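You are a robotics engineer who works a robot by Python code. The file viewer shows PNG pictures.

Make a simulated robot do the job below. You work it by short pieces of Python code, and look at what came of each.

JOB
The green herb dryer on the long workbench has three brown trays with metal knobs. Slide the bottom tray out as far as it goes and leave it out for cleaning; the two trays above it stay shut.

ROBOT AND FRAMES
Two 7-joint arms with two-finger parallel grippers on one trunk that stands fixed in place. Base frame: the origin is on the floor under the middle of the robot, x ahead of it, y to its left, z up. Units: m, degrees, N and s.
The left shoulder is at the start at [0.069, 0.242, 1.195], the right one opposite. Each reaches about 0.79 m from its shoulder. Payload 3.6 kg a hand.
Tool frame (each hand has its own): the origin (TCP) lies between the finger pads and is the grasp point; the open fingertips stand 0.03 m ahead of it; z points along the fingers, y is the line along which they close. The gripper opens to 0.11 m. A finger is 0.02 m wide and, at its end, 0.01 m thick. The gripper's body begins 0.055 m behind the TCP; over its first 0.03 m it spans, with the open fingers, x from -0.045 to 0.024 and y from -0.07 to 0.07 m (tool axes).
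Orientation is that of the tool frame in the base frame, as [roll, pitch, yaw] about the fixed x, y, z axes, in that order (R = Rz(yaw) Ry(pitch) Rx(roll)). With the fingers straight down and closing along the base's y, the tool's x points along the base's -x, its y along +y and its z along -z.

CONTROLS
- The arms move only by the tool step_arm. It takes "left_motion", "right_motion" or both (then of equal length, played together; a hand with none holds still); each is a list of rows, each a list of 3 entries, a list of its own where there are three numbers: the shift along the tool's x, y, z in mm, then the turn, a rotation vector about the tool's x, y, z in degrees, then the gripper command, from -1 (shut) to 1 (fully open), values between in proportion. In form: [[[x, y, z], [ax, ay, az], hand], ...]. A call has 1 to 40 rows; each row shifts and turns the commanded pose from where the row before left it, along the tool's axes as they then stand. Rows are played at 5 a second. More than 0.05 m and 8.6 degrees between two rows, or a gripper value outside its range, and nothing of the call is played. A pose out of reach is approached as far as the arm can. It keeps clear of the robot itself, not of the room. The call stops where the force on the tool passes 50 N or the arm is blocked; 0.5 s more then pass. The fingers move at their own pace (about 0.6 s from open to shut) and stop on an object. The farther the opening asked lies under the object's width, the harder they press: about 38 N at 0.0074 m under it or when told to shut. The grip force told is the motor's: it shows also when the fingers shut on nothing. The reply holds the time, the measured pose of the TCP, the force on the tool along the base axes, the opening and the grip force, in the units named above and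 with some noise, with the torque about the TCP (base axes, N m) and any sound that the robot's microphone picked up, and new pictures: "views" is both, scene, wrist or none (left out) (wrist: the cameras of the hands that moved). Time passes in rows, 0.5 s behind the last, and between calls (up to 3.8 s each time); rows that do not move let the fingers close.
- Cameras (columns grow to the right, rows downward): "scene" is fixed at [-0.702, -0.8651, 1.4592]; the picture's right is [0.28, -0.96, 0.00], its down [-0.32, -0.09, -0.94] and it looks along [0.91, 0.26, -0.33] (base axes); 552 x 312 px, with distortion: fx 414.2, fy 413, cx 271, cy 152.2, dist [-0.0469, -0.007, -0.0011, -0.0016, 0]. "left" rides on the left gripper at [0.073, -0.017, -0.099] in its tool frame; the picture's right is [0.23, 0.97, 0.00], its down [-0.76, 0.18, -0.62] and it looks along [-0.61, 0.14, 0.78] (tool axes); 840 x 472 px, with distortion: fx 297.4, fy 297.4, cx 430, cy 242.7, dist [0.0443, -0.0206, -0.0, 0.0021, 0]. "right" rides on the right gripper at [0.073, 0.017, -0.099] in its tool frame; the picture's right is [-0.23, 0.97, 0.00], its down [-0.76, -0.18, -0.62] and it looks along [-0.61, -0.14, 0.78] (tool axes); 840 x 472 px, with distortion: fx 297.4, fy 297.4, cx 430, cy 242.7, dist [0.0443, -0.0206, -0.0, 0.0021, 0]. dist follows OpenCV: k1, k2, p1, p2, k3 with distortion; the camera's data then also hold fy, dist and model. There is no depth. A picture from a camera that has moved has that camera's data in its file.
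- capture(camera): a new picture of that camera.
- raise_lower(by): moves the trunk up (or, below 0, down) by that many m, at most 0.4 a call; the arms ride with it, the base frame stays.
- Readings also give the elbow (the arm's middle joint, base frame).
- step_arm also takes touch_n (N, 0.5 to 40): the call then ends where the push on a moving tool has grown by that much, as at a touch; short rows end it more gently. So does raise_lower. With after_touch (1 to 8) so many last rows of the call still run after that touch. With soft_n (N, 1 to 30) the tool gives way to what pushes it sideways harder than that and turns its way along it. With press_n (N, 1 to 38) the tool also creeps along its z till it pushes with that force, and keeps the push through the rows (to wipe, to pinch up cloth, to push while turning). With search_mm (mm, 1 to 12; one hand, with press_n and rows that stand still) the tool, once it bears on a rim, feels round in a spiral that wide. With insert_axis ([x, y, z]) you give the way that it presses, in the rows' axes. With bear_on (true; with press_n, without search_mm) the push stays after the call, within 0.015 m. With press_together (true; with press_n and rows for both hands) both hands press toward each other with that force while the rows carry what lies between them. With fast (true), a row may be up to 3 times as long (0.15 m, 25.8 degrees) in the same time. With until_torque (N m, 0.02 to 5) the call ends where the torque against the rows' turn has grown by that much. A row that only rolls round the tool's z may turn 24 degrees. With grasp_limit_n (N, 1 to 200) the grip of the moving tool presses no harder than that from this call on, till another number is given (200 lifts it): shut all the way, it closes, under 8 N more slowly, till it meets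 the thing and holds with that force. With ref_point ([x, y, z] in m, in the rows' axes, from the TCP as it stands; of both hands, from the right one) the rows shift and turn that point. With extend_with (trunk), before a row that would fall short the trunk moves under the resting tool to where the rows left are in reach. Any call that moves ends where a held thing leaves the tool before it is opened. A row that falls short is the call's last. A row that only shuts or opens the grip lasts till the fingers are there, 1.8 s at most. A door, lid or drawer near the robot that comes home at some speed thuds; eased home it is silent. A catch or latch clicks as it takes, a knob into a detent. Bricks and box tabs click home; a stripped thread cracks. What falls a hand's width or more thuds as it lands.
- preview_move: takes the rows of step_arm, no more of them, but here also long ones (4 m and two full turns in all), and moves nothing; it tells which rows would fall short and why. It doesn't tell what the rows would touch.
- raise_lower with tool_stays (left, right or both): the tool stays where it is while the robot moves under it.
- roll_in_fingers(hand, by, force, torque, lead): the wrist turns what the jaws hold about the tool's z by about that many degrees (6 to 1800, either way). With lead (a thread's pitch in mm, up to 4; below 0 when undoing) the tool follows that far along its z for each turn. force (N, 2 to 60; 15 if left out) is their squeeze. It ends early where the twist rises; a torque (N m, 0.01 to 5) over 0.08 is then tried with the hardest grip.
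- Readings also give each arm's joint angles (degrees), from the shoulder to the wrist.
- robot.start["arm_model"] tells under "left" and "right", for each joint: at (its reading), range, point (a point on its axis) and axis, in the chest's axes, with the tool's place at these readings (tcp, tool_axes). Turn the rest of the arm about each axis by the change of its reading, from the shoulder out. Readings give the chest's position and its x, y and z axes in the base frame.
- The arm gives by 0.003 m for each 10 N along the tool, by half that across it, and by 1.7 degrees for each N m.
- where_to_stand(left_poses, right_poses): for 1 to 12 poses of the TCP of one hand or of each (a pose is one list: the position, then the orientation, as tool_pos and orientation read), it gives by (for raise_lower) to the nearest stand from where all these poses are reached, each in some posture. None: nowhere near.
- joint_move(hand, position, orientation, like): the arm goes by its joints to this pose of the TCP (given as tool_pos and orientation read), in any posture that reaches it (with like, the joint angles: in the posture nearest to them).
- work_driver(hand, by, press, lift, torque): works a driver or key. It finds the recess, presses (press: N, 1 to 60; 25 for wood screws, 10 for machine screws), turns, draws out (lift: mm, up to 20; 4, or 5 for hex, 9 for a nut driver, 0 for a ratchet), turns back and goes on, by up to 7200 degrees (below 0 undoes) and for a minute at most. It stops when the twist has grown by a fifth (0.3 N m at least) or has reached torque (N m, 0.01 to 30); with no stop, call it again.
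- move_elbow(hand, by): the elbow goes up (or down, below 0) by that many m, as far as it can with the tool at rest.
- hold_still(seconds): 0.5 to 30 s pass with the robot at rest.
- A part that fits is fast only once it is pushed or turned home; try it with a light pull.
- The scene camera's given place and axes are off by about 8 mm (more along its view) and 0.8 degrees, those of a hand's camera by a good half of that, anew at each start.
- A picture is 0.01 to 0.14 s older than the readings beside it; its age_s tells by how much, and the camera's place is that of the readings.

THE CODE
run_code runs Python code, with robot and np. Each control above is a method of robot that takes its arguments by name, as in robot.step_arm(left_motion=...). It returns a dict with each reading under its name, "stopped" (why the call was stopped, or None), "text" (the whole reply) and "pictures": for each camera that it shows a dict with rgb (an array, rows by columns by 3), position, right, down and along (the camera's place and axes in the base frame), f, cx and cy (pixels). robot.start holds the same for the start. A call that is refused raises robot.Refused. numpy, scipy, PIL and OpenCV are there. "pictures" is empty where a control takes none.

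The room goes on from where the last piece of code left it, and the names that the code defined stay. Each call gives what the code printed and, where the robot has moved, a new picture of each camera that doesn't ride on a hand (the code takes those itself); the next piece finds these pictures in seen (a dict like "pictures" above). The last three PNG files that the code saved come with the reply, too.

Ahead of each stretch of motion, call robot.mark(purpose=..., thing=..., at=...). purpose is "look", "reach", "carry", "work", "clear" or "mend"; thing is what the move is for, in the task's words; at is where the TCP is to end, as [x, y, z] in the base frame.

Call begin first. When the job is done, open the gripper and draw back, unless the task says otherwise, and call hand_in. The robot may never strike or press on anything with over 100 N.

Request:
begin()

```text
The code runs in /workdir/runs/start0.
clock: 0.0
left_tool_pos: [0.4097, -0.0384, 1.1491]
left_orientation: [180.0, 0.0, -179.8]
left_wrist_force: [-0.1, 0.5, -0.8]
left_wrist_torque: [-0.02, 0.01, 0.03]
left_opening: 0.1102
left_grip_force: 0.2
left_joint angles: [126.3, 5.8, -96.2, 90.6, -95.1, 105.3, -130.6]
left_elbow: [0.3475, 0.245, 1.337]
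right_tool_pos: [0.0768, -0.5985, 1.172]
right_orientation: [180.0, 0.0, 180.0]
right_wrist_force: [-0.3, 0.4, 0.1]
right_wrist_torque: [0.04, 0.03, -0.01]
right_opening: 0.1102
right_grip_force: 0.0
right_joint angles: [118.5, 31.5, 60.2, 109.8, 22.7, 125.6, -12.3]
right_elbow: [0.303, -0.4247, 1.2959]
trunk travel left (down, up): [-0.311, 0.452]
chest position: [0.0487, -0.0016, 1.1978]
chest axes: [[0.9904, 0.0, -0.1385], [0.0, 1.0, 0.0002], [0.1385, -0.0002, 0.9904]]
at 0 s; pictures: scene
```

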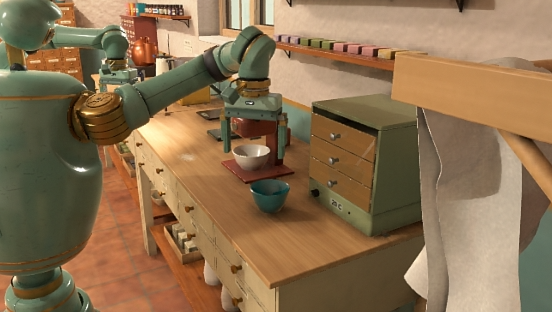

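```python
from PIL import Image
import cv2
print(robot.start.keys())
print(robot.start['arm_model'])
P={}
for c in ['scene','left','right']:
    r=robot.capture(camera=c)
    p=r['pictures'][c]; P[c]=p
    print(c,{k:v for k,v in p.items() if k!='rgb'})
    im=Image.fromarray(p['rgb'])
    if c=='scene': im=im.resize((1656,936),Image.LANCZOS)
    else: im=im.resize((1680,944),Image.LANCZOS)
    im.save(c+'.png')
```

```text
dict_keys(['stopped', 'text', 'clock', 'left_tool_pos', 'left_orientation', 'left_wrist_force', 'left_wrist_torque', 'left_opening', 'left_grip_force', 'left_joint angles', 'left_elbow', 'right_tool_pos', 'right_orientation', 'right_wrist_force', 'right_wrist_torque', 'right_opening', 'right_grip_force', 'right_joint angles', 'right_elbow', 'trunk travel left (down, up)', 'chest position', 'chest axes', 'pictures', 'arm_model'])
{'left': {'at': [126.26, 5.75, -96.17, 90.6, -95.07, 105.33, -130.61], 'range': [[-66.0, 170.0], [-23.0, 147.0], [-147.0, 147.0], [2.0, 144.0], [-164.0, 164.0], [-164.0, 164.0], [-172.0, 172.0]], 'point': [[0.0194, 0.174, 0.0002], [0.0194, 0.242, 0.0001], [0.0945, 0.2514, 0.0553], [0.2739, 0.2445, 0.183], [0.3098, 0.1558, 0.1971], [0.3363, -0.0381, 0.1906], [0.3439, -0.0381, 0.1361]], 'axis': [[0.0, -1.0, 0.0002], [-0.5918, 0.0002, 0.8061], [-0.8021, -0.1004, -0.5888], [0.5797, 0.1066, -0.8078], [-0.1355, 0.9902, 0.0335], [0.5809, 0.5648, 0.5862], [-0.1383, 0.0, 0.9904]], 'slides': [False, False, False, False, False, False, False], 'tcp': [0.3626, -0.0381, 0.0024], 'tool_axes': [[-0.9904, -0.0017, -0.1383], [-0.0017, 1.0, -0.0002], [0.1383, 0.0, -0.9904]]}, 'right': {'at': [118.52, 31.49, 60.21, 109.77, 22.68, 125.58, -12.28], 'range': [[-66.0, 170.0], [-23.0, 147.0], [-147.0, 147.0], [2.0, 144.0], [-164.0, 164.0], [-164.0, 164.0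], [-172.0, 172.0]], 'point': [[0.0194, -0.1734, 0.0002], [0.0194, -0.2414, 0.0003], [0.0895, -0.2903, 0.0384], [0.2346, -0.426, 0.1339], [0.1704, -0.4955, 0.1536], [0.0036, -0.5973, 0.1671], [0.0112, -0.5973, 0.1127]], 'axis': [[0.0, -1.0, 0.0002], [0.4779, -0.0002, -0.8784], [0.749, -0.5223, 0.4076], [0.1867, -0.4239, -0.8862], [-0.8516, -0.5196, 0.0691], [-0.1132, -0.8463, -0.5206], [0.1384, -0.0003, -0.9904]], 'slides': [False, False, False, False, False, False, False], 'tcp': [0.0299, -0.5973, -0.021], 'tool_axes': [[-0.9904, -0.0001, -0.1384], [0.0, 1.0, -0.0003], [0.1384, -0.0003, -0.9904]]}}
scene {'position': array([-0.702 , -0.8651,  1.4592]), 'right': array([ 0.2775, -0.9607,  0.    ]), 'down': array([-0.3216, -0.0929, -0.9423]), 'along': array([ 0.9053,  0.2615, -0.3348]), 'f': 414.2, 'cx': 271.0, 'cy': 152.2, 'fy': 413.0, 'dist': array([-0.0469, -0.007 , -0.0011, -0.0016,  0.    ]), 'model': 'radial', 'age_s': 0.091}
left {'position': array([ 0.3373, -0.0568,  1.2486]), 'right': array([-0.2265,  0.974 ,  0.0013]), 'down': array([0.7622, 0.1764, 0.6229]), 'along': array([ 0.6064,  0.1421, -0.7823]), 'f': 297.4, 'cx': 430.0, 'cy': 242.7, 'fy': 297.4, 'dist': array([ 0.0443, -0.0206, -0.    ,  0.0021,  0.    ]), 'model': 'radial', 'age_s': 0.103}
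right {'position': array([ 0.0047, -0.5818,  1.2711]), 'right': array([2.281e-01, 9.737e-01, 6.000e-04]), 'down': array([ 0.7619, -0.1789,  0.6224]), 'along': array([ 0.6061, -0.1415, -0.7827]), 'f': 297.4, 'cx': 430.0, 'cy': 242.7, 'fy': 297.4, 'dist': array([ 0.0443, -0.0206, -0.    ,  0.0021,  0.    ]), 'model': 'radial', 'age_s': 0.099}
at 0 s; pictures: scene.png, left.png, right.png
```

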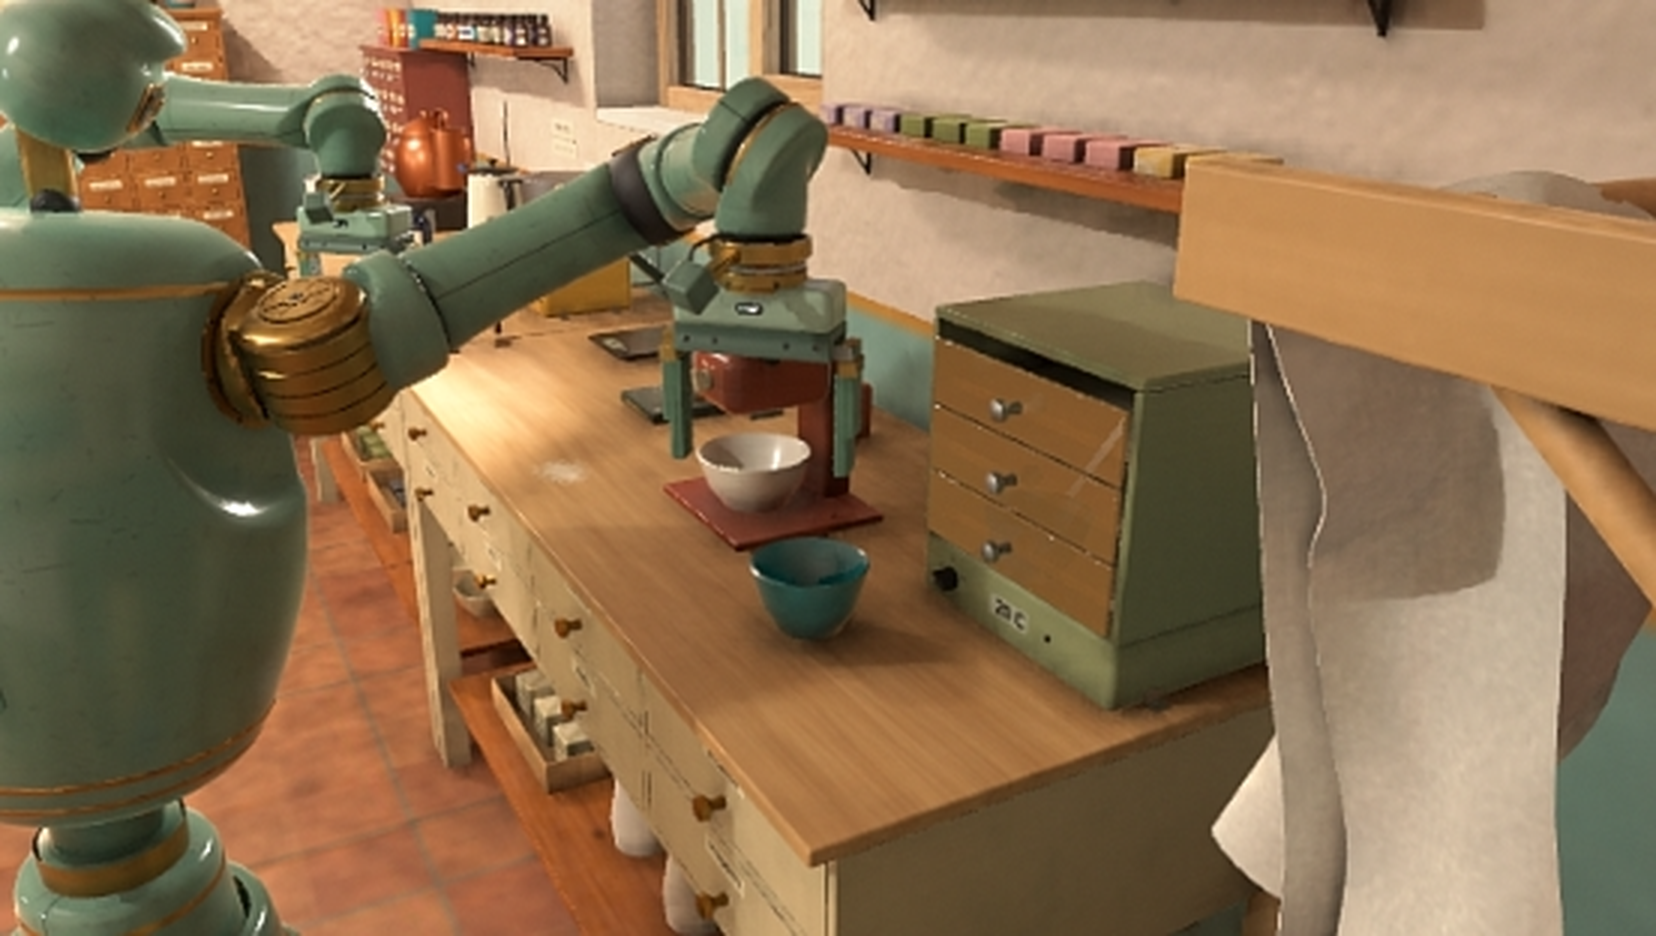

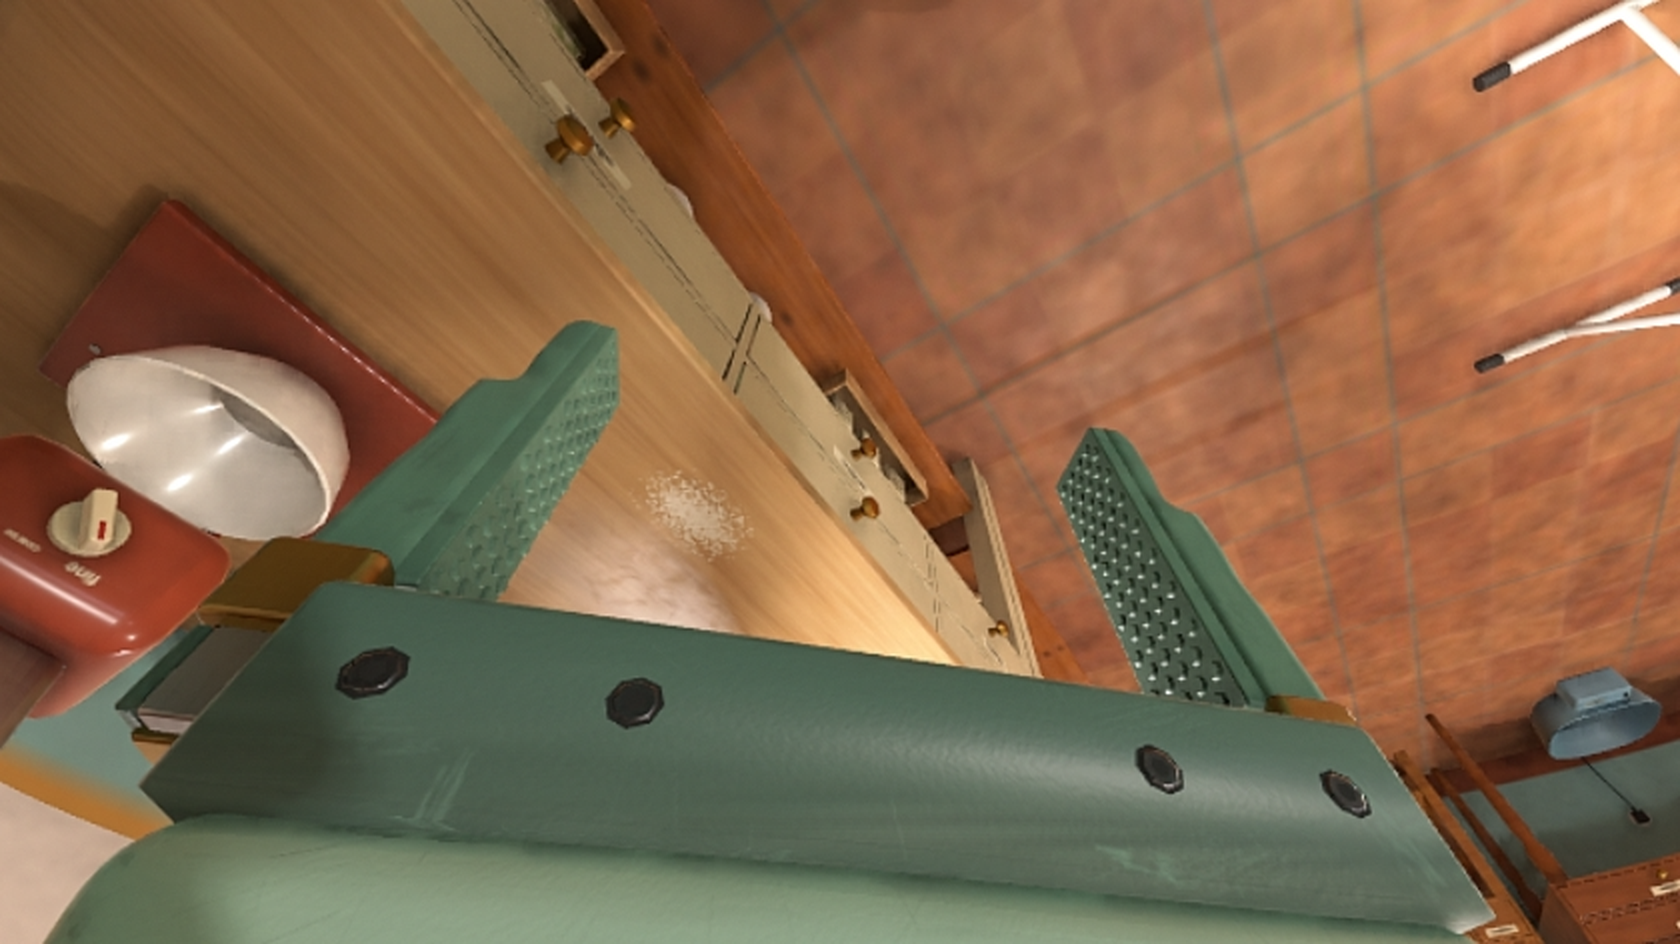

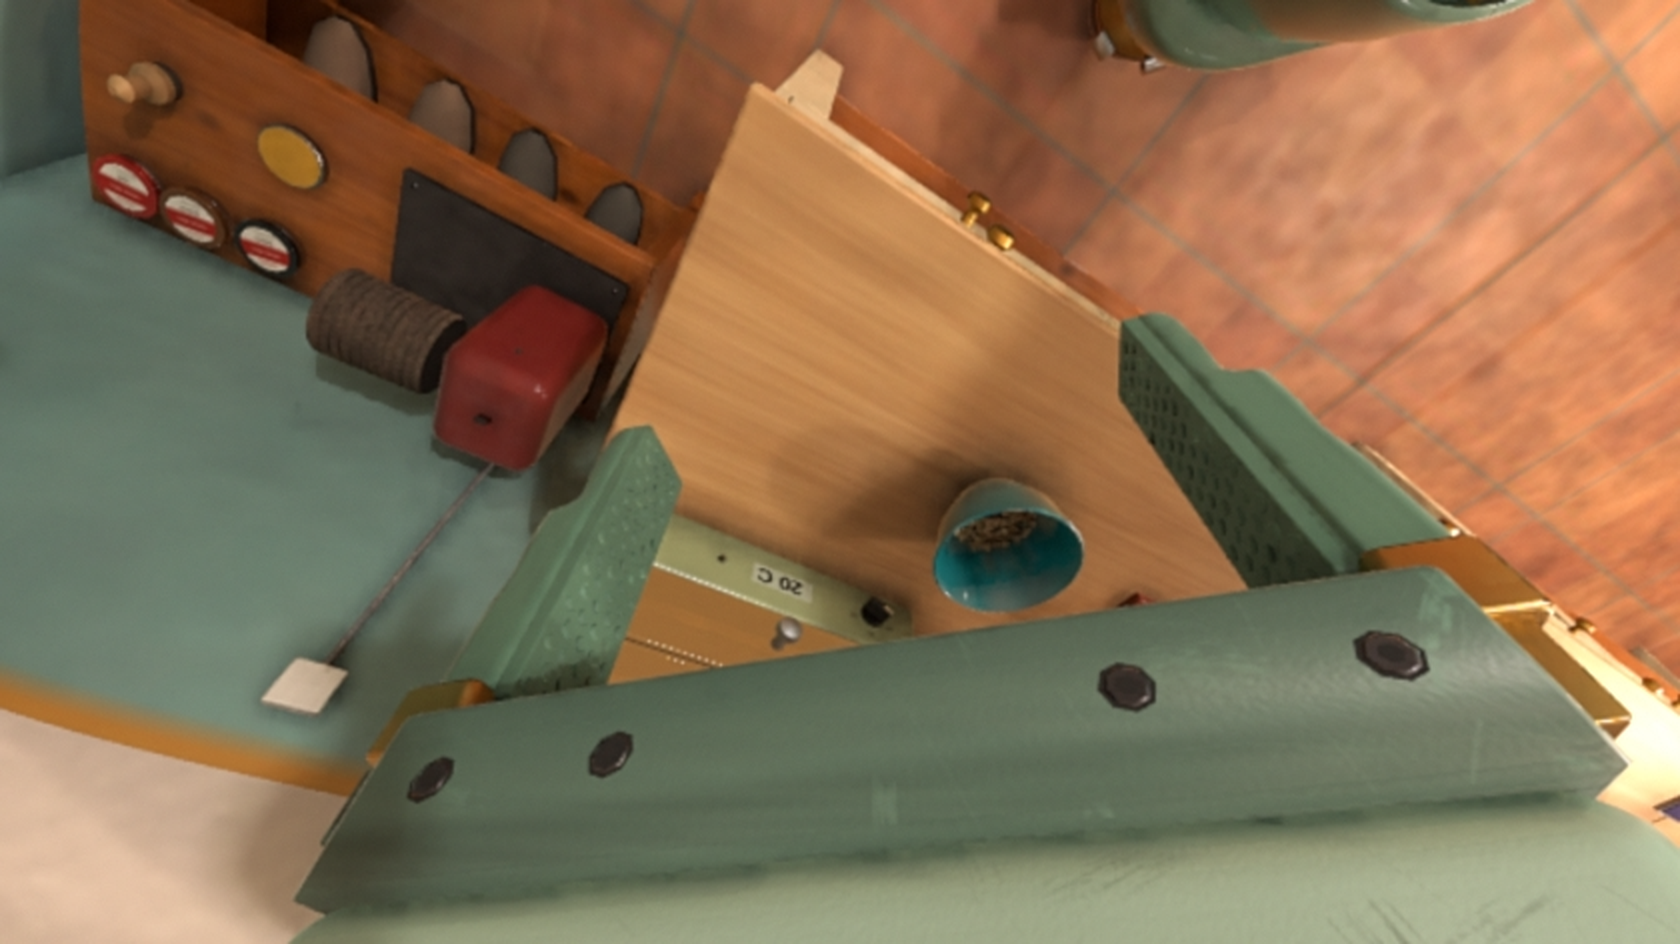

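```python
def ray(p,u,v):
    K=np.array([[p['f'],0,p['cx']],[0,p.get('fy',p['f']),p['cy']],[0,0,1]])
    x,y=cv2.undistortPoints(np.array([[[u,v]]],float),K,np.array(p['dist']))[0,0]
    d=p['right']*x+p['down']*y+p['along']
    return np.array(p['position']),d/np.linalg.norm(d)
def tri(rays):
    A=np.zeros((3,3));b=np.zeros(3)
    for o,d in rays:
        M=np.eye(3)-np.outer(d,d);A+=M;b+=M@o
    X=np.linalg.solve(A,b)
    return X,[np.linalg.norm(np.cross(X-o,d)) for o,d in rays]
def proj(p,X):
    X=np.atleast_2d(X)-p['position']
    C=np.stack([X@p['right'],X@p['down'],X@p['along']],1)
    K=np.array([[p['f'],0,p['cx']],[0,p.get('fy',p['f']),p['cy']],[0,0,1]])
    return cv2.projectPoints(C,np.zeros(3),np.zeros(3),K,np.array(p['dist']))[0][:,0]
def onz(p,u,v,z):
    o,d=ray(p,u,v); return o+d*(z-o[2])/d[2]
def S(u,v): return ray(P['scene'],(u+.5)/3-.5,(v+.5)/3-.5)
def Rr(u,v): return ray(P['right'],(u+.5)/2-.5,(v+.5)/2-.5)
def Ll(u,v): return ray(P['left'],(u+.5)/2-.5,(v+.5)/2-.5)
np.set_printoptions(precision=4,suppress=True)
for n,a,b in [('knob',(990,549),(789,630)),('corner',(812,852),(753,85)),('black',(942,578),(877,612)),('dot',(1047,638),(722,558)),('label',(1010,614),(781,582)),('bowlrim',(810,561),(1008,560)),('benchknob',(702,807),(1001,238))]:
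    print(n,tri([S(*a),Rr(*b)]))
print('flour',tri([S(560,470),Ll(692,512)]))
print('mill',tri([S(737,545),Ll(172,200)]))
def crop(p,box,s,name):
    im=Image.fromarray(p['rgb']).crop(box); im=im.resize((im.width*s,im.height*s),Image.BICUBIC); im.save(name)
crop(P['scene'],(240,85,440,245),7,'a.png')
crop(P['right'],(290,220,570,350),6,'b.png')
```

```text
knob (array([ 0.3576, -0.7244,  0.9868]), [np.float64(0.007737943536848932), np.float64(0.0077379435368489955)])
corner (array([ 0.0257, -0.6497,  0.8797]), [np.float64(0.0037233593643382534), np.float64(0.0037233593643382417)])
black (array([ 0.4291, -0.6688,  0.9198]), [np.float64(0.00588541957415241), np.float64(0.00588541957415242)])
dot (array([ 0.3369, -0.7846,  0.9142]), [np.float64(0.006445258327359652), np.float64(0.006445258327359635)])
label (array([ 0.3774, -0.7448,  0.914 ]), [np.float64(0.006400780681734815), np.float64(0.006400780681734894)])
bowlrim (array([ 0.3381, -0.5541,  0.9654]), [np.float64(0.006843061249561224), np.float64(0.006843061249561326)])
benchknob (array([ 0.1615, -0.511 ,  0.8002]), [np.float64(0.0015933710161722728), np.float64(0.0015933710161722086)])
flour (array([ 0.671 , -0.1185,  0.8961]), [np.float64(0.004657862758049192), np.float64(0.004657862758048875)])
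mill (array([ 0.5123, -0.4185,  0.8886]), [np.float64(0.007951101550505735), np.float64(0.007951101550505617)])
at 0 s; pictures: a.png, b.png
```

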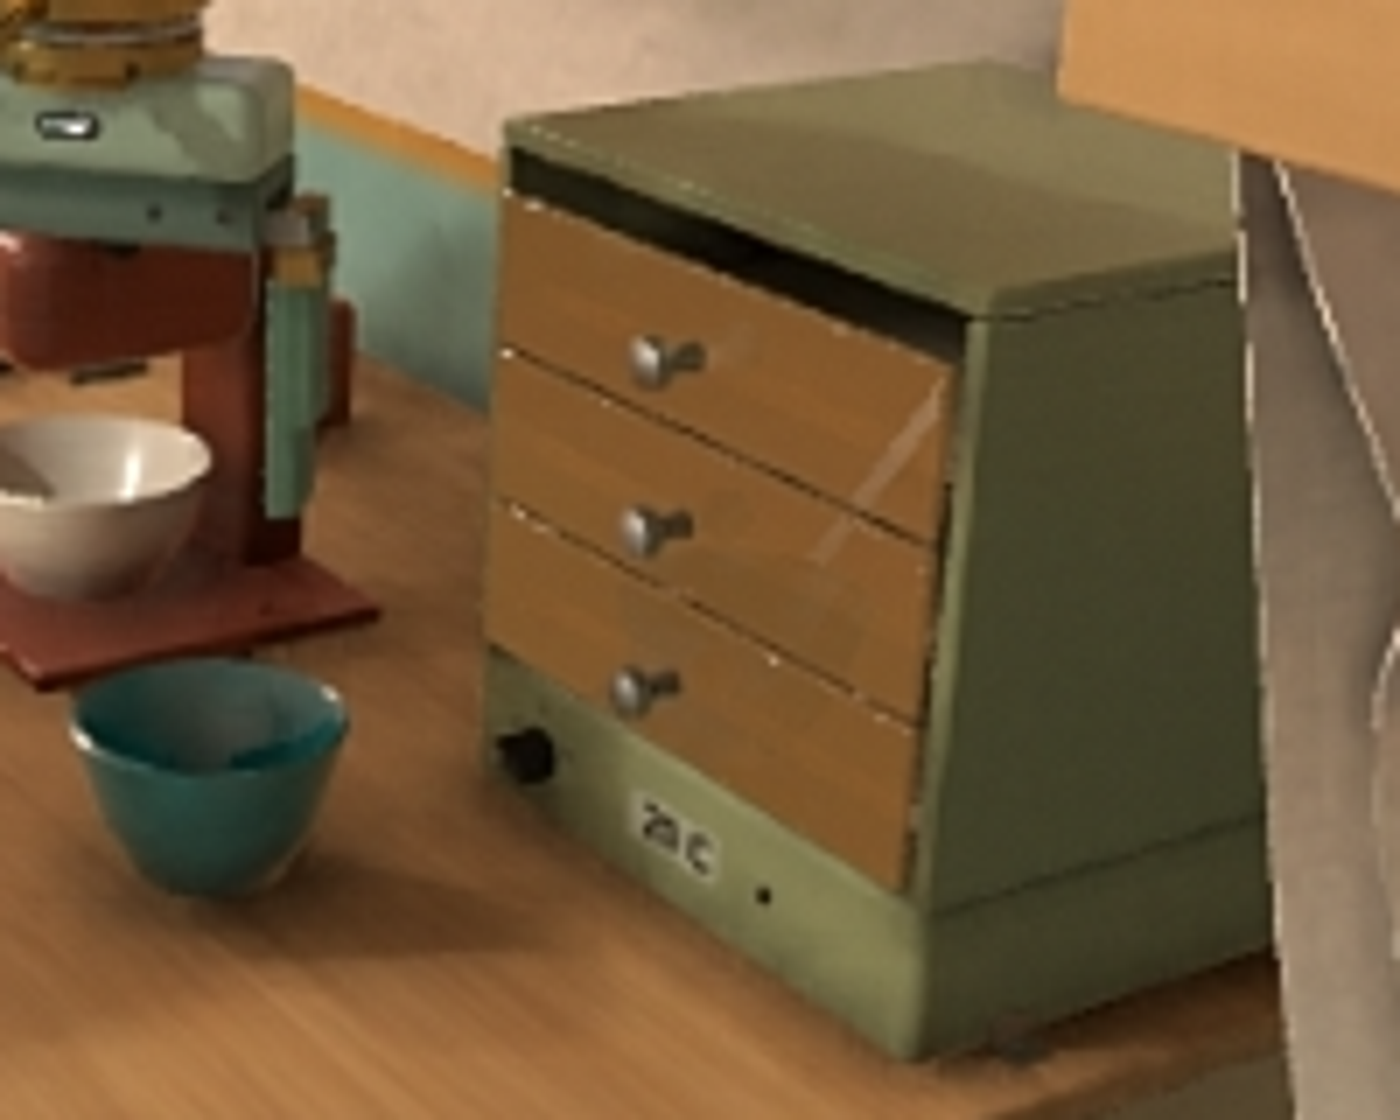

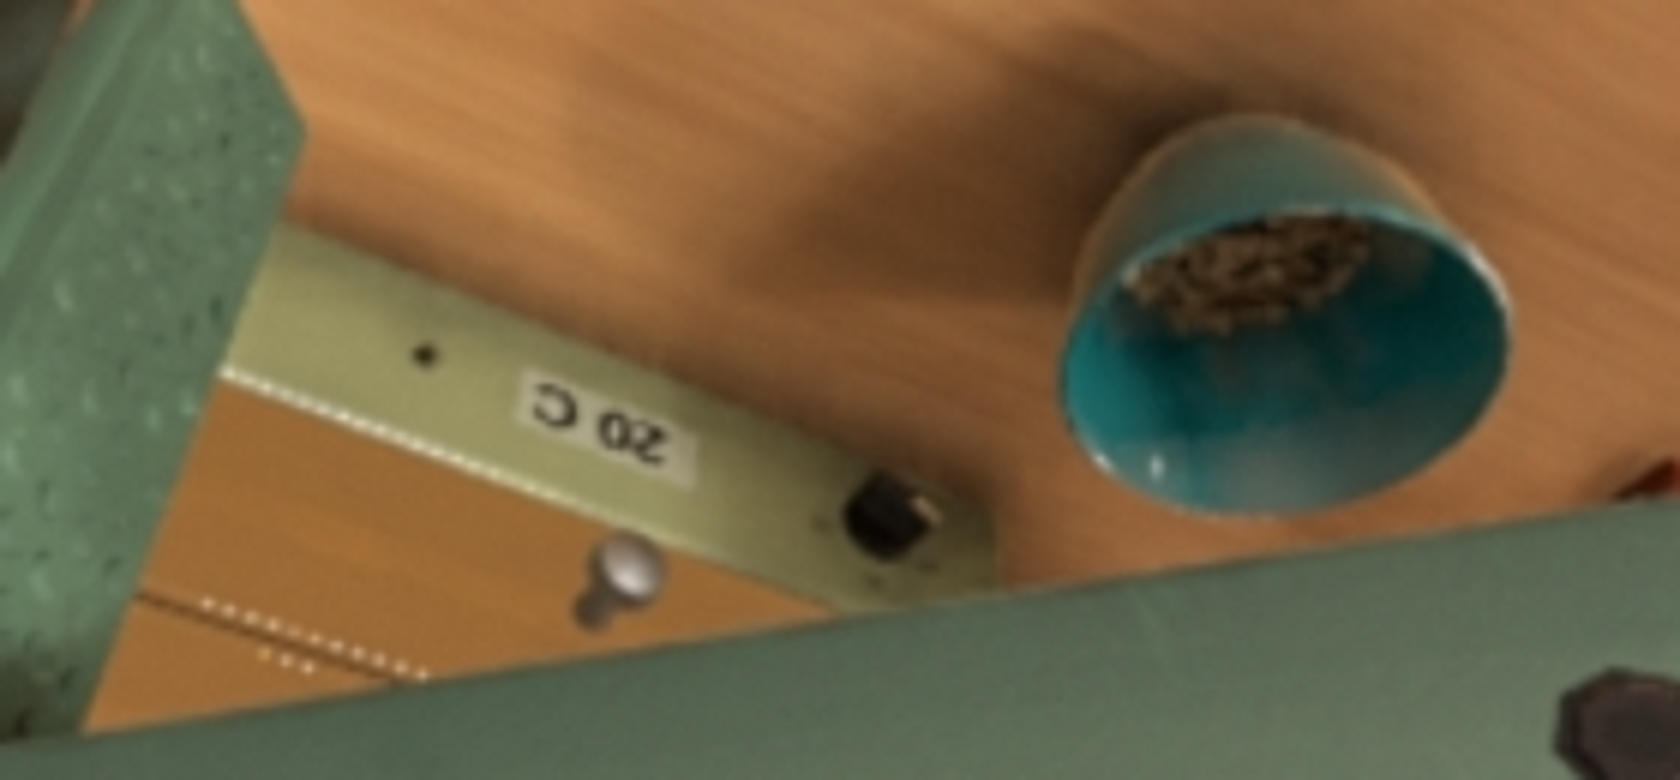

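```python
def avg(c,n=8):
    L=[robot.capture(camera=c)['pictures'][c] for _ in range(n)]
    p=dict(L[-1]); p['rgb']=np.mean([l['rgb'].astype(float) for l in L],0).round().astype(np.uint8)
    for k in ['position','right','down','along']: p[k]=np.mean([l[k] for l in L],0)
    return p
for c in ['scene','right','left']: P[c]=avg(c,5)
from PIL import ImageDraw
def cropg(p,box,s,name,step=10,gamma=0.8,pts=None):
    a=(255*(p['rgb']/255.)**gamma).astype(np.uint8)
    im=Image.fromarray(a).crop(box); im=im.resize((im.width*s,im.height*s),Image.BICUBIC)
    d=ImageDraw.Draw(im)
    for u in range((box[0]//step+1)*step,box[2],step):
        x=(u-box[0]+.5)*s; d.line([(x,0),(x,10)],fill='yellow'); d.text((x+2,10),str(u),fill='yellow')
    for v in range((box[1]//step+1)*step,box[3],step):
        y=(v-box[1]+.5)*s; d.line([(0,y),(10,y)],fill='yellow'); d.text((12,y-5),str(v),fill='yellow')
    if pts is not None:
        for u,v in pts:
            x=(u-box[0]+.5)*s;y=(v-box[1]+.5)*s; d.ellipse([x-2,y-2,x+2,y+2],fill='red')
    im.save(name)
cropg(P['scene'],(240,160,380,245),12,'a.png')
cropg(P['scene'],(300,85,440,185),10,'b.png')
cropg(P['right'],(300,225,560,345),6,'c.png')
```

```text
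at 0 s; pictures: a.png, b.png, c.png
```

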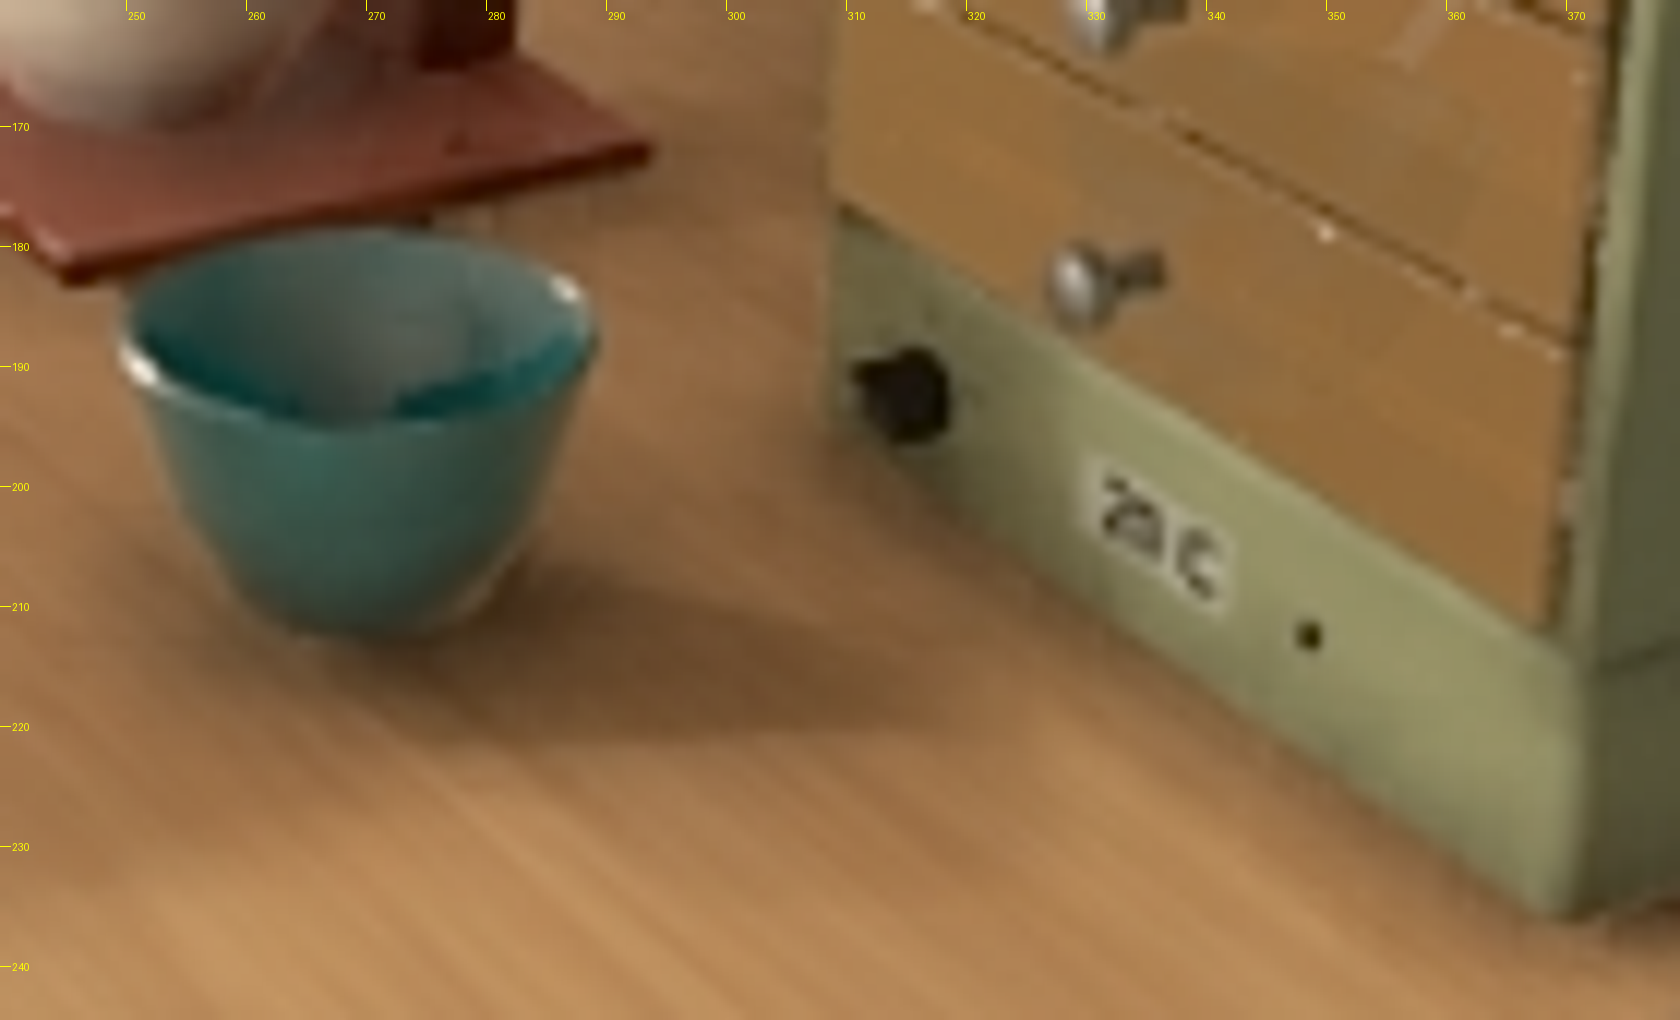

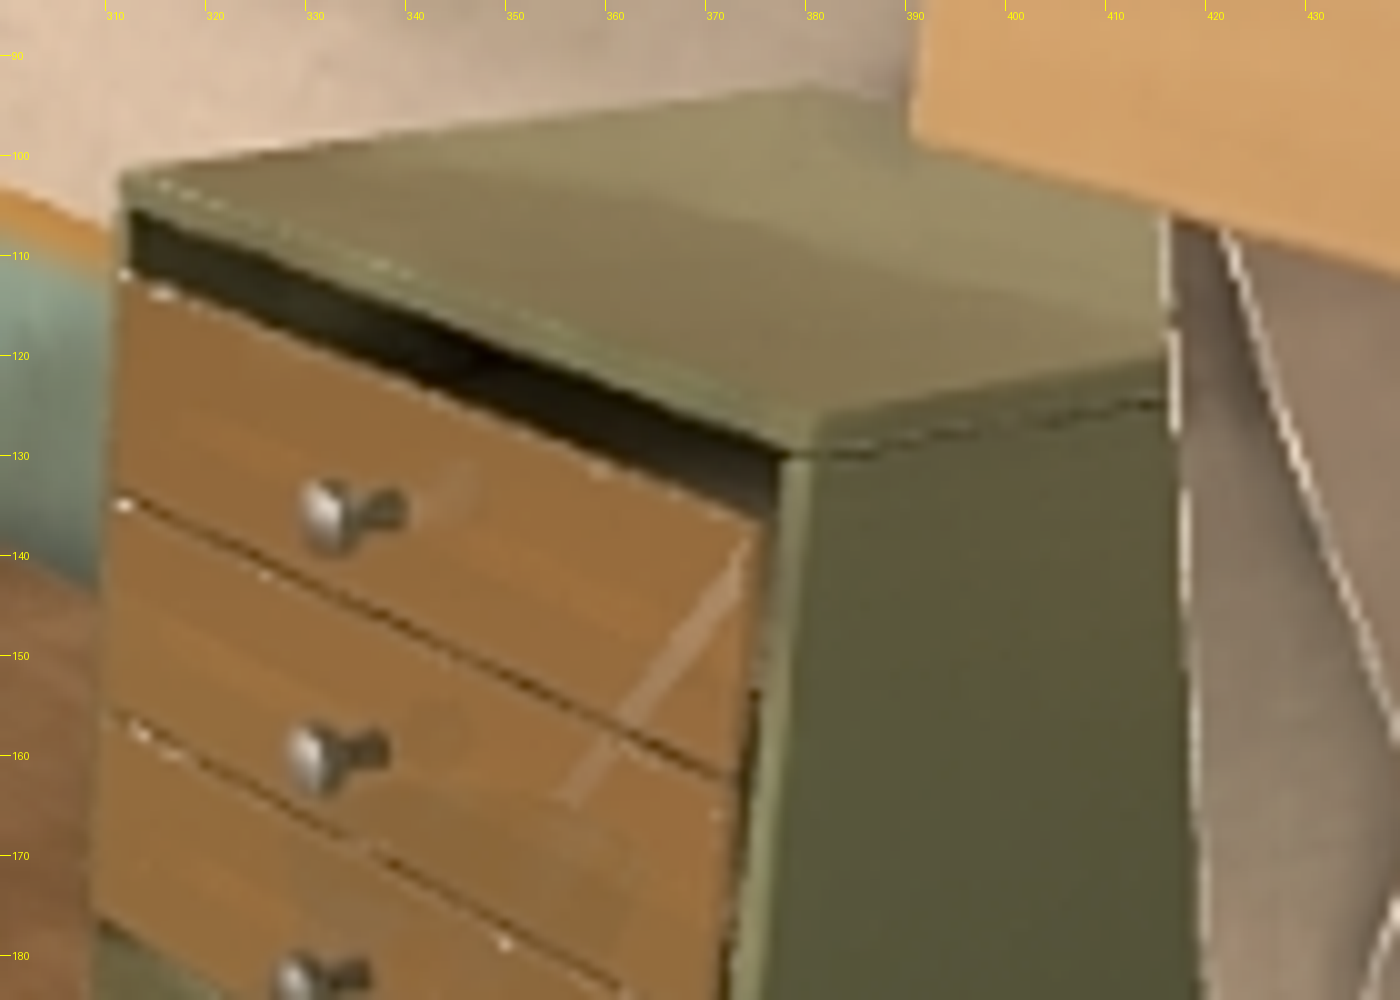

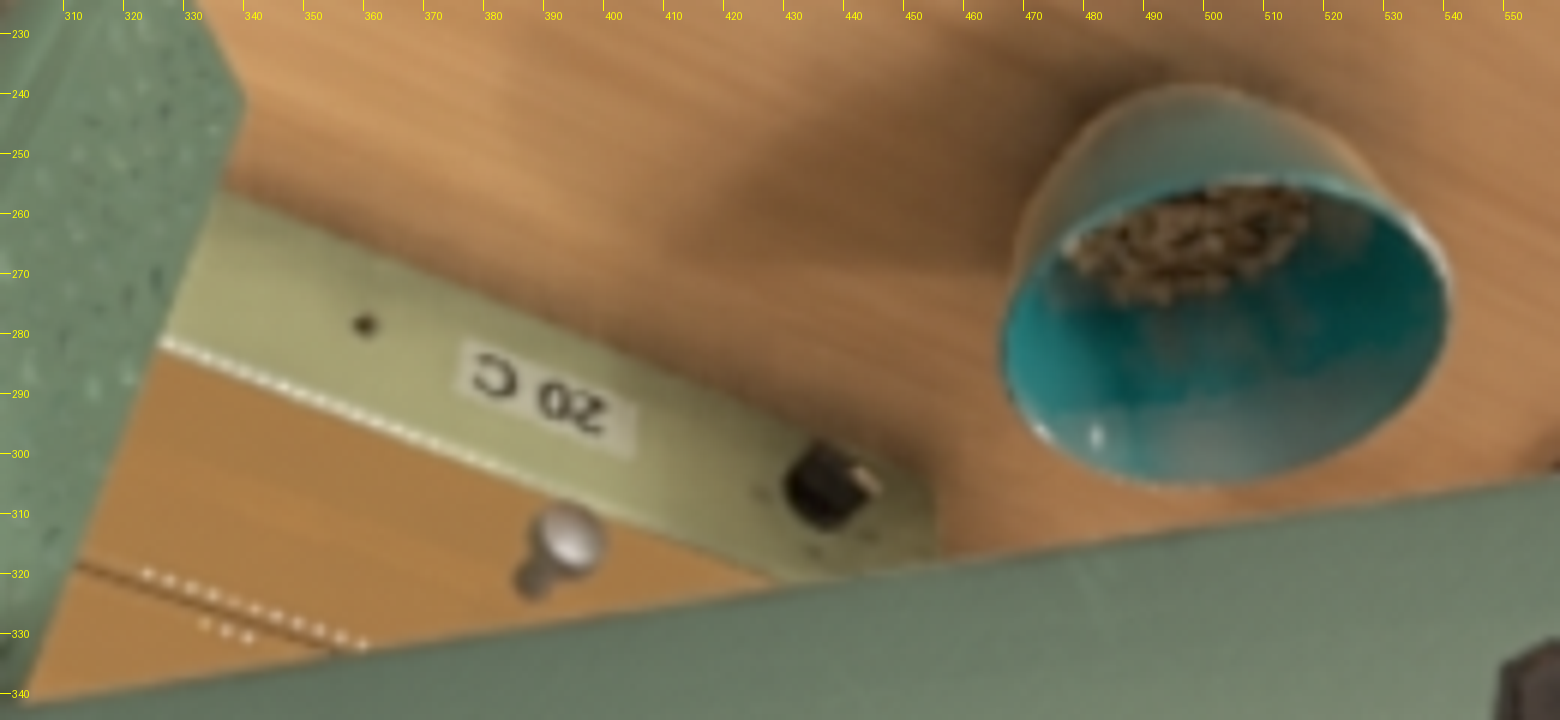

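```python
from scipy.optimize import least_squares
from scipy.spatial.transform import Rotation as Rot
A=lambda x,y:(240+x/12-.5,160+y/12-.5)
B=lambda x,y:(300+x/10-.5,85+y/10-.5)
C=lambda x,y:(300+x/6-.5,225+y/6-.5)
S3=lambda x,y:(x/3-.5,y/3-.5)
R2=lambda x,y:(x/2-.5,y/2-.5)
def corr(p,c):
    q=dict(p); M=np.stack([p['right'],p['down'],p['along']],1)
    U,_,Vt=np.linalg.svd(M); M=U@Vt
    q['position']=p['position']+M@c[:3]; M=M@Rot.from_rotvec(c[3:]).as_matrix()
    q['right'],q['down'],q['along']=M.T; return q
init=dict(x=.375,y=-.74,yaw=np.radians(135),zt=.885,zb=.95,h=.065,w=.125,kn=.025,dl=-.06,zd=.915,nb=0.0,bl=.1,bn=.16,bz=.965,br=.053,cl=-.18,cn=.3,tyaw=0.0,ztop=1.17,W=.135,D=.25)
names=list(init)
def frame(m):
    n=np.array([np.cos(m['yaw']),np.sin(m['yaw']),0]); l=np.array([n[1],-n[0],0]); O=np.array([m['x'],m['y'],0])
    return O,l,n
Z=np.array([0,0,1.])
def lineres(p,uv,X,d):
    o,r=ray(p,*uv); nn=np.cross(X-o,d); nn/=np.linalg.norm(nn); return [p['f']*(nn@r)]
def circres(p,uv,c,r):
    t=np.linspace(0,2*np.pi,241); q=proj(p,c+r*np.stack([np.cos(t),np.sin(t),0*t],1))
    i=np.argmin(np.linalg.norm((q[:-1]+q[1:])/2-uv,axis=1)); e=q[i+1]-q[i]; e/=np.linalg.norm(e); w=np.array(uv)-q[i]
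    return [e[0]*w[1]-e[1]*w[0]]
extra=[]
def res(v):
    m=dict(zip(names,v)); cs=v[len(names):][:6]; cr=v[len(names):][6:12]
    s=corr(P['scene'],cs); r=corr(P['right'],cr)
    O,l,n=frame(m); F=lambda a,b,z:O+a*l+b*n+z*Z
    R=list(cs[:3]/np.array([.006,.006,.01]))+list(cs[3:]/np.radians(.55))+list(cr[:3]/.0035)+list(cr[3:]/np.radians(.3))
    def pt(p,uv,X,sg=.5): R.extend((proj(p,X)[0]-uv)/sg)
    zk=m['zb']+m['h']/2
    pt(s,A(1308,635),F(m['dl'],m['nb'],m['zd']),.3);pt(r,C(365,325),F(m['dl'],m['nb'],m['zd']),.3)
    pt(s,A(1157,533),F(0,m['nb'],m['zd']));pt(r,C(547,399),F(0,m['nb'],m['zd']))
    pt(s,A(1085,285),F(0,m['kn'],zk));pt(r,C(568,540),F(0,m['kn'],zk))
    pt(s,A(1152,270),F(0,0,zk));pt(r,C(533,583),F(0,0,zk))
    pt(s,B(320,760),F(0,m['kn'],zk+m['h']));pt(s,B(333,517),F(0,m['kn'],zk+2*m['h']))
    pt(s,A(830,198),F(m['w'],0,m['zb']));pt(s,A(1545,632),F(-m['w'],0,m['zb']))
    pt(s,A(1570,345),F(-m['w'],0,m['zb']+m['h']));pt(s,B(735,778),F(-m['w'],0,m['zb']+2*m['h']));pt(s,B(757,525),F(-m['w'],0,m['zb']+3*m['h']));pt(s,B(119,275),F(m['w'],0,m['zb']+3*m['h']))
    pt(s,B(120,173),F(m['W'],m['nb'],m['ztop']),1);pt(s,B(805,418),F(-m['W'],m['nb'],m['ztop']),1);pt(s,B(815,85),F(m['W'],-m['D'],m['ztop']),1)
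    R+=lineres(s,B(1160,353),F(-m['W'],0,m['ztop']),n)
    pt(s,A(1565,925),F(-m['W'],m['nb'],m['zt']),1)
    for uv in [C(165,345),C(780,583)]: R+=lineres(r,uv,F(0,0,m['zb']),l)
    for uv in [C(78,565),C(345,655)]: R+=lineres(r,uv,F(0,0,m['zb']+m['h']),l)
    for uv in [C(225,188),C(770,405)]: R+=lineres(r,uv,F(0,m['nb'],m['zt']),l)
    R+=lineres(r,C(938,530),F(m['W'],m['nb'],0),Z)
    bc=F(m['bl'],m['bn'],m['bz'])
    for uv in [(122,330),(360,228),(598,330),(360,432)]: R+=[2*circres(s,A(*uv),bc,m['br'])[0]]
    for uv in [(1002,355),(1270,173),(1451,310),(1195,487),(1065,235),(1038,437),(1412,220),(1380,425)]: R+=[2*circres(r,C(*uv),bc,m['br'])[0]]
    c=F(m['cl'],m['cn'],m['zt']); Rt=Rot.from_rotvec([0,0,m['tyaw']])
    pt(s,S3(812,852),c,1);pt(r,R2(753,85),c,1.5)
    R+=lineres(s,S3(410,385),c,Rt.apply(l))+lineres(s,S3(1265,693),c,Rt.apply(n))
    R+=lineres(r,R2(1118,338),c,Rt.apply(l))+lineres(r,R2(612,430),c,Rt.apply(n))
    for f in extra: R+=list(f(m,F,l,n,cr))
    return np.array(R)
v0=np.r_[[init[k] for k in names],np.zeros(12)]
sol=least_squares(res,v0,x_scale=.01)
sd=np.sqrt(np.diag(np.linalg.inv(sol.jac.T@sol.jac)))
m=dict(zip(names,sol.x))
for k,a,b in zip(names,sol.x,sd): print(k,round(a,4),round(b,4))
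print(np.degrees(m['yaw']),sol.x[len(names):],sol.cost); print(sol.fun.round(1))
```

```text
x 0.3828 0.0078
y -0.7404 0.0044
yaw 2.3724 0.0084
zt 0.8668 0.0071
zb 0.9381 0.0063
h 0.0696 0.0011
w 0.1368 0.0022
kn 0.0227 0.001
dl -0.0595 0.0012
zd 0.9007 0.0067
nb -0.0044 0.0011
bl 0.13 0.0037
bn 0.145 0.0032
bz 0.9372 0.0071
br 0.0591 0.0011
cl -0.1827 0.0037
cn 0.3201 0.0052
tyaw -0.0102 0.0075
ztop 1.1747 0.0044
W 0.1448 0.0027
D 0.2847 0.0066
135.93031270220763 [-0.0041  0.0043  0.0002 -0.009  -0.001  -0.0066 -0.001   0.0017 -0.0004
  0.0006  0.0034  0.0008] 15.360088582539316
[-0.7  0.7  0.  -0.9 -0.1 -0.7 -0.3  0.5 -0.1  0.1  0.7  0.2  1.8 -0.
  0.6  0.5 -0.1 -0.   0.5 -0.8 -0.1 -0.  -0.4  0.4  1.5 -0.7 -1.3  1.3
 -0.5 -0.4 -0.2  0.4 -0.3  0.4 -0.9  0.5 -0.2  0.1 -0.5  1.6  0.2 -0.8
 -0.5 -0.4 -0.3  0.1  0.  -0.1 -0.  -0.1  0.  -1.2  0.3 -0.3  1.3  0.6
  1.2  0.8  0.3  0.5 -0.3  0.3 -0.   0.2 -0.8 -0.2 -0.3  0.4  0.4  0.5
  0.5 -0.3 -0.4 -0.6 -0.2  0.1 -0.1 -1.1  0.1  0.7]
at 0 s; pictures: none, as the robot has not moved
```

```python
def Rof(o): return Rot.from_euler('xyz',o,degrees=True).as_matrix()
def Rgrasp(n,pitch):
    a=np.radians(pitch); z=-n*np.cos(a)-Z*np.sin(a); x=Z*np.cos(a)-n*np.sin(a); return np.stack([x,np.cross(z,x),z],1)
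def rows_from(p0,R0,poses):
    rows=[]
    for p,R,g in poses:
        rows.append([list(map(float,1000*R0.T@(p-p0))),list(map(float,Rot.from_matrix(R0.T@R).as_rotvec(degrees=True))),float(g)]); p0,R0=p,R
    return rows
O,l,n=frame(m); F=lambda a,b,z:O+a*l+b*n+z*Z
zk=m['zb']+m['h']/2
p0=np.array(robot.start['right_tool_pos']);R0=Rof(robot.start['right_orientation'])
for pitch in [15,25,35]:
    Rg=Rgrasp(n,pitch)
    poses=[(F(-.02,.17,1.03),Rg,0),(F(0,.075,zk+.01),Rg,0),(F(0,.035,zk),Rg,0),(F(0,.15,zk),Rg,0),(F(0,.22,zk),Rg,0),(F(0,.26,zk),Rg,0),(F(0,.30,zk),Rg,0),(F(0,.35,zk+.04),Rg,0)]
    r=robot.preview_move(right_motion=rows_from(p0,R0,poses)); print(pitch,r['text'])
    e=list(Rot.from_matrix(Rg).as_euler('xyz',degrees=True))
    print(robot.where_to_stand(right_poses=[list(map(float,list(p)+e)) for p,_,_ in poses])['text'])
```

```text
15 right hand would fall short: row 7, 8 (row 7: joint 4, 5 at its end (1 is at the shoulder); short by 0.007 m and 0.0 degrees; the last pose is in reach with the trunk moved by 0.1 m; with extend_with the robot looks for a place from which the rows are in reach)
by: 0.1
25 right hand would fall short: row 7, 8 (row 7: joint 4 at its end (1 is at the shoulder); short by 0.04 m and 0.0 degrees; the last pose is in reach with the trunk moved by 0.1 m; with extend_with the robot looks for a place from which the rows are in reach)
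by: 0.1
35 right hand would fall short: row 6, 7, 8 (row 6: joint 4 at its end (1 is at the shoulder); short by 0.009 m and 0.0 degrees; the last pose is in reach with the trunk moved by 0.15 m; with extend_with the robot looks for a place from which the rows are in reach)
by: -0.3
at 0 s; pictures: scene
```

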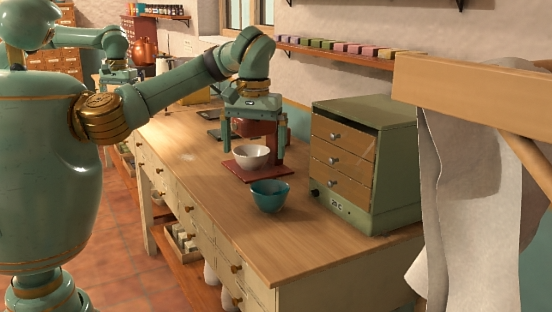

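```python
am=robot.start['arm_model']['right']
cp=np.array(robot.start['chest position']); cR=np.array(robot.start['chest axes']).T
def fk(q,cp=cp,cR=cR):
    Rm=np.eye(3);t=np.zeros(3);pts=[]
    for i in range(7):
        p=np.array(am['point'][i]);a=np.array(am['axis'][i]);a/=np.linalg.norm(a)
        pts.append(cp+cR@(Rm@p+t))
        Ri=Rot.from_rotvec(a*np.radians(q[i]-am['at'][i])).as_matrix()
        t=t+Rm@(p-Ri@p);Rm=Rm@Ri
    return cp+cR@(Rm@np.array(am['tcp'])+t),cR@Rm@np.array(am['tool_axes']).T,np.array(pts)
print(fk(am['at']))
rg=np.array(am['range'])
def ik(p,R,q0,cp=cp):
    def f(q):
        a,b,_=fk(q,cp); return np.r_[(a-p)*1000,Rot.from_matrix(R.T@b).as_rotvec(degrees=True)*3,(q-q0)*.03]
    s=least_squares(f,np.clip(q0,rg[:,0]+1e-3,rg[:,1]-1e-3),bounds=(rg[:,0],rg[:,1])); return s.x,np.linalg.norm(s.fun[:6])
loc=lambda X:np.array([(X-O)@l,(X-O)@n,X[2]])
from scipy.spatial.transform import Slerp
for dz in [0,.1]:
    Rg=Rgrasp(n,22); q=np.array(am['at']); pa,Ra=p0,R0
    print('dz',dz)
    for pb in [F(-.02,.17,1.03),F(0,.035,zk),F(0,.15,zk),F(0,.22,zk),F(0,.26,zk),F(0,.32,zk)]:
        sl=Slerp([0,1],Rot.from_matrix([Ra,Rg]))
        for t in np.linspace(0,1,10): q,e=ik(pa+(pb-pa)*t,sl(t).as_matrix(),q,cp+dz*Z)
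        pa,Ra=pb,Rg; pts=fk(q,cp+dz*Z)[2]
        print(loc(pb),q.round(),round(e,1),'elbow',loc(pts[3]),'wrist',loc(pts[5]))
print('mill corner',loc(np.array([0.5123,-0.4185,0.8886])))
```

```text
(array([ 0.0754, -0.5989,  1.1727]), array([[-1.0001, -0.    , -0.0001],
       [-0.0001,  1.    , -0.0001],
       [ 0.0001, -0.0001, -1.0001]]), array([[ 0.0679, -0.175 ,  1.1953],
       [ 0.068 , -0.243 ,  1.1954],
       [ 0.1427, -0.2919,  1.2234],
       [ 0.2996, -0.4276,  1.2978],
       [ 0.2387, -0.4971,  1.3262],
       [ 0.0754, -0.5989,  1.3627],
       [ 0.0754, -0.5989,  1.3077]]))
dz 0
[-0.02  0.17  1.03] [  58.    8.   99.  133.  148.  127. -113.] 0.0 elbow [0.2499 0.3565 0.997 ] wrist [-0.02    0.3461  1.1012]
[-0.      0.035   0.9729] [  72.   10.  102.  104.  158.   88. -110.] 0.0 elbow [0.2675 0.3208 1.0594] wrist [0.     0.2111 1.0441]
[-0.      0.15    0.9729] [  62.    2.  106.  127.  159.  110. -114.] 0.0 elbow [0.2841 0.3681 1.0071] wrist [0.     0.3261 1.0441]
[-0.      0.22    0.9729] [  54.   -2.  111.  138.  163.  123. -116.] 0.0 elbow [0.2801 0.4049 0.9712] wrist [0.     0.3961 1.0441]
[0.     0.26   0.9729] [  51.   -3.  117.  143.  164.  132. -120.] 0.0 elbow [0.2762 0.4191 0.9589] wrist [0.     0.4361 1.0441]
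[0.     0.32   0.9729] [  46.   -1.  131.  144.  164.  153. -136.] 17.1 elbow [0.2499 0.4326 0.9377] wrist [-0.0182  0.4948  1.0277]
dz 0.1
[-0.02  0.17  1.03] [  60.    4.  115.  123.  164.  112. -122.] 0.0 elbow [0.2687 0.368  1.0962] wrist [-0.02    0.3461  1.1012]
[-0.      0.035   0.9729] [  78.   18.  125.   91.  164.   81. -134.] 0.0 elbow [0.2398 0.2985 1.1808] wrist [0.     0.2111 1.0441]
[-0.      0.15    0.9729] [  71.    9.  128.  114.  164.  105. -139.] 0.0 elbow [0.2722 0.3334 1.1424] wrist [0.     0.3261 1.0441]
[-0.      0.22    0.9729] [  66.    5.  134.  123.  164.  120. -145.] 0.0 elbow [0.2777 0.3564 1.1156] wrist [0.     0.3961 1.0441]
[0.     0.26   0.9729] [  63.    4.  138.  128.  164.  129. -149.] 0.0 elbow [0.2769 0.3713 1.0984] wrist [0.     0.4361 1.0441]
[0.     0.32   0.9729] [  56.    1.  145.  132.  164.  143. -155.] 0.0 elbow [0.2715 0.399  1.0704] wrist [0.     0.4961 1.0441]
mill corner [0.3214 0.1308 0.8886]
at 0 s; pictures: none, as the robot has not moved
```

```python
rng=np.random.default_rng(0)
for nn,zz in [(.17,1.02),(.035,zk),(.28,zk)]:
    print('n',nn); out=[]
    for i in range(40):
        q,e=ik(F(0,nn,zz),Rg,rng.uniform(rg[:,0],rg[:,1])*.8)
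        if e<.5 and q[5]>0: out.append((loc(fk(q)[2][3]),q.round()))
    for el,q in sorted(out,key=lambda a:a[0][0]): print('  ',el.round(2),q)
```

```text
n 0.17
   [-0.17  0.55  1.2 ] [  94.  135. -113.  135.  161.   50.   84.]
   [-0.16  0.51  1.27] [  71.  130. -104.  135.  148.   54.  106.]
   [-0.13  0.47  1.32] [ 51. 128. -95. 135. 140.  60. 121.]
   [0.13 0.3  1.35] [140.  35. 119. 135. 121. 103. 172.]
   [0.23 0.43 0.93] [ 41.   1.  90. 135. 164. 113. -87.]
   [0.28 0.36 1.01] [  63.    4.  101.  135.  148.  123. -117.]
   [0.29 0.31 1.11] [  83.    9.  109.  135.  135.  126. -140.]
n 0.035
   [-0.11  0.39  1.24] [ 54. 107. -90. 104. 152.  46. 120.]
   [-0.11  0.39  1.25] [ 47. 107. -84. 104. 150.  47. 123.]
   [-0.09  0.37  1.26] [ 31. 108. -73. 104. 148.  49. 131.]
   [-0.07  0.36  1.28] [ 10. 111. -60. 104. 144.  52. 140.]
   [-0.07  0.36  1.29] [ 10. 111. -60. 104. 144.  52. 141.]
   [0.25 0.35 1.  ] [ 59.   8.  93. 104. 164.  86. -94.]
   [0.25 0.35 1.  ] [ 59.   8.  93. 104. 164.  86. -94.]
   [0.25 0.35 1.  ] [ 59.   8.  93. 104. 164.  86. -94.]
   [0.27 0.3  1.11] [  83.   13.  109.  104.  152.   88. -122.]
n 0.28
at 0 s; pictures: none, as the robot has not moved
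```

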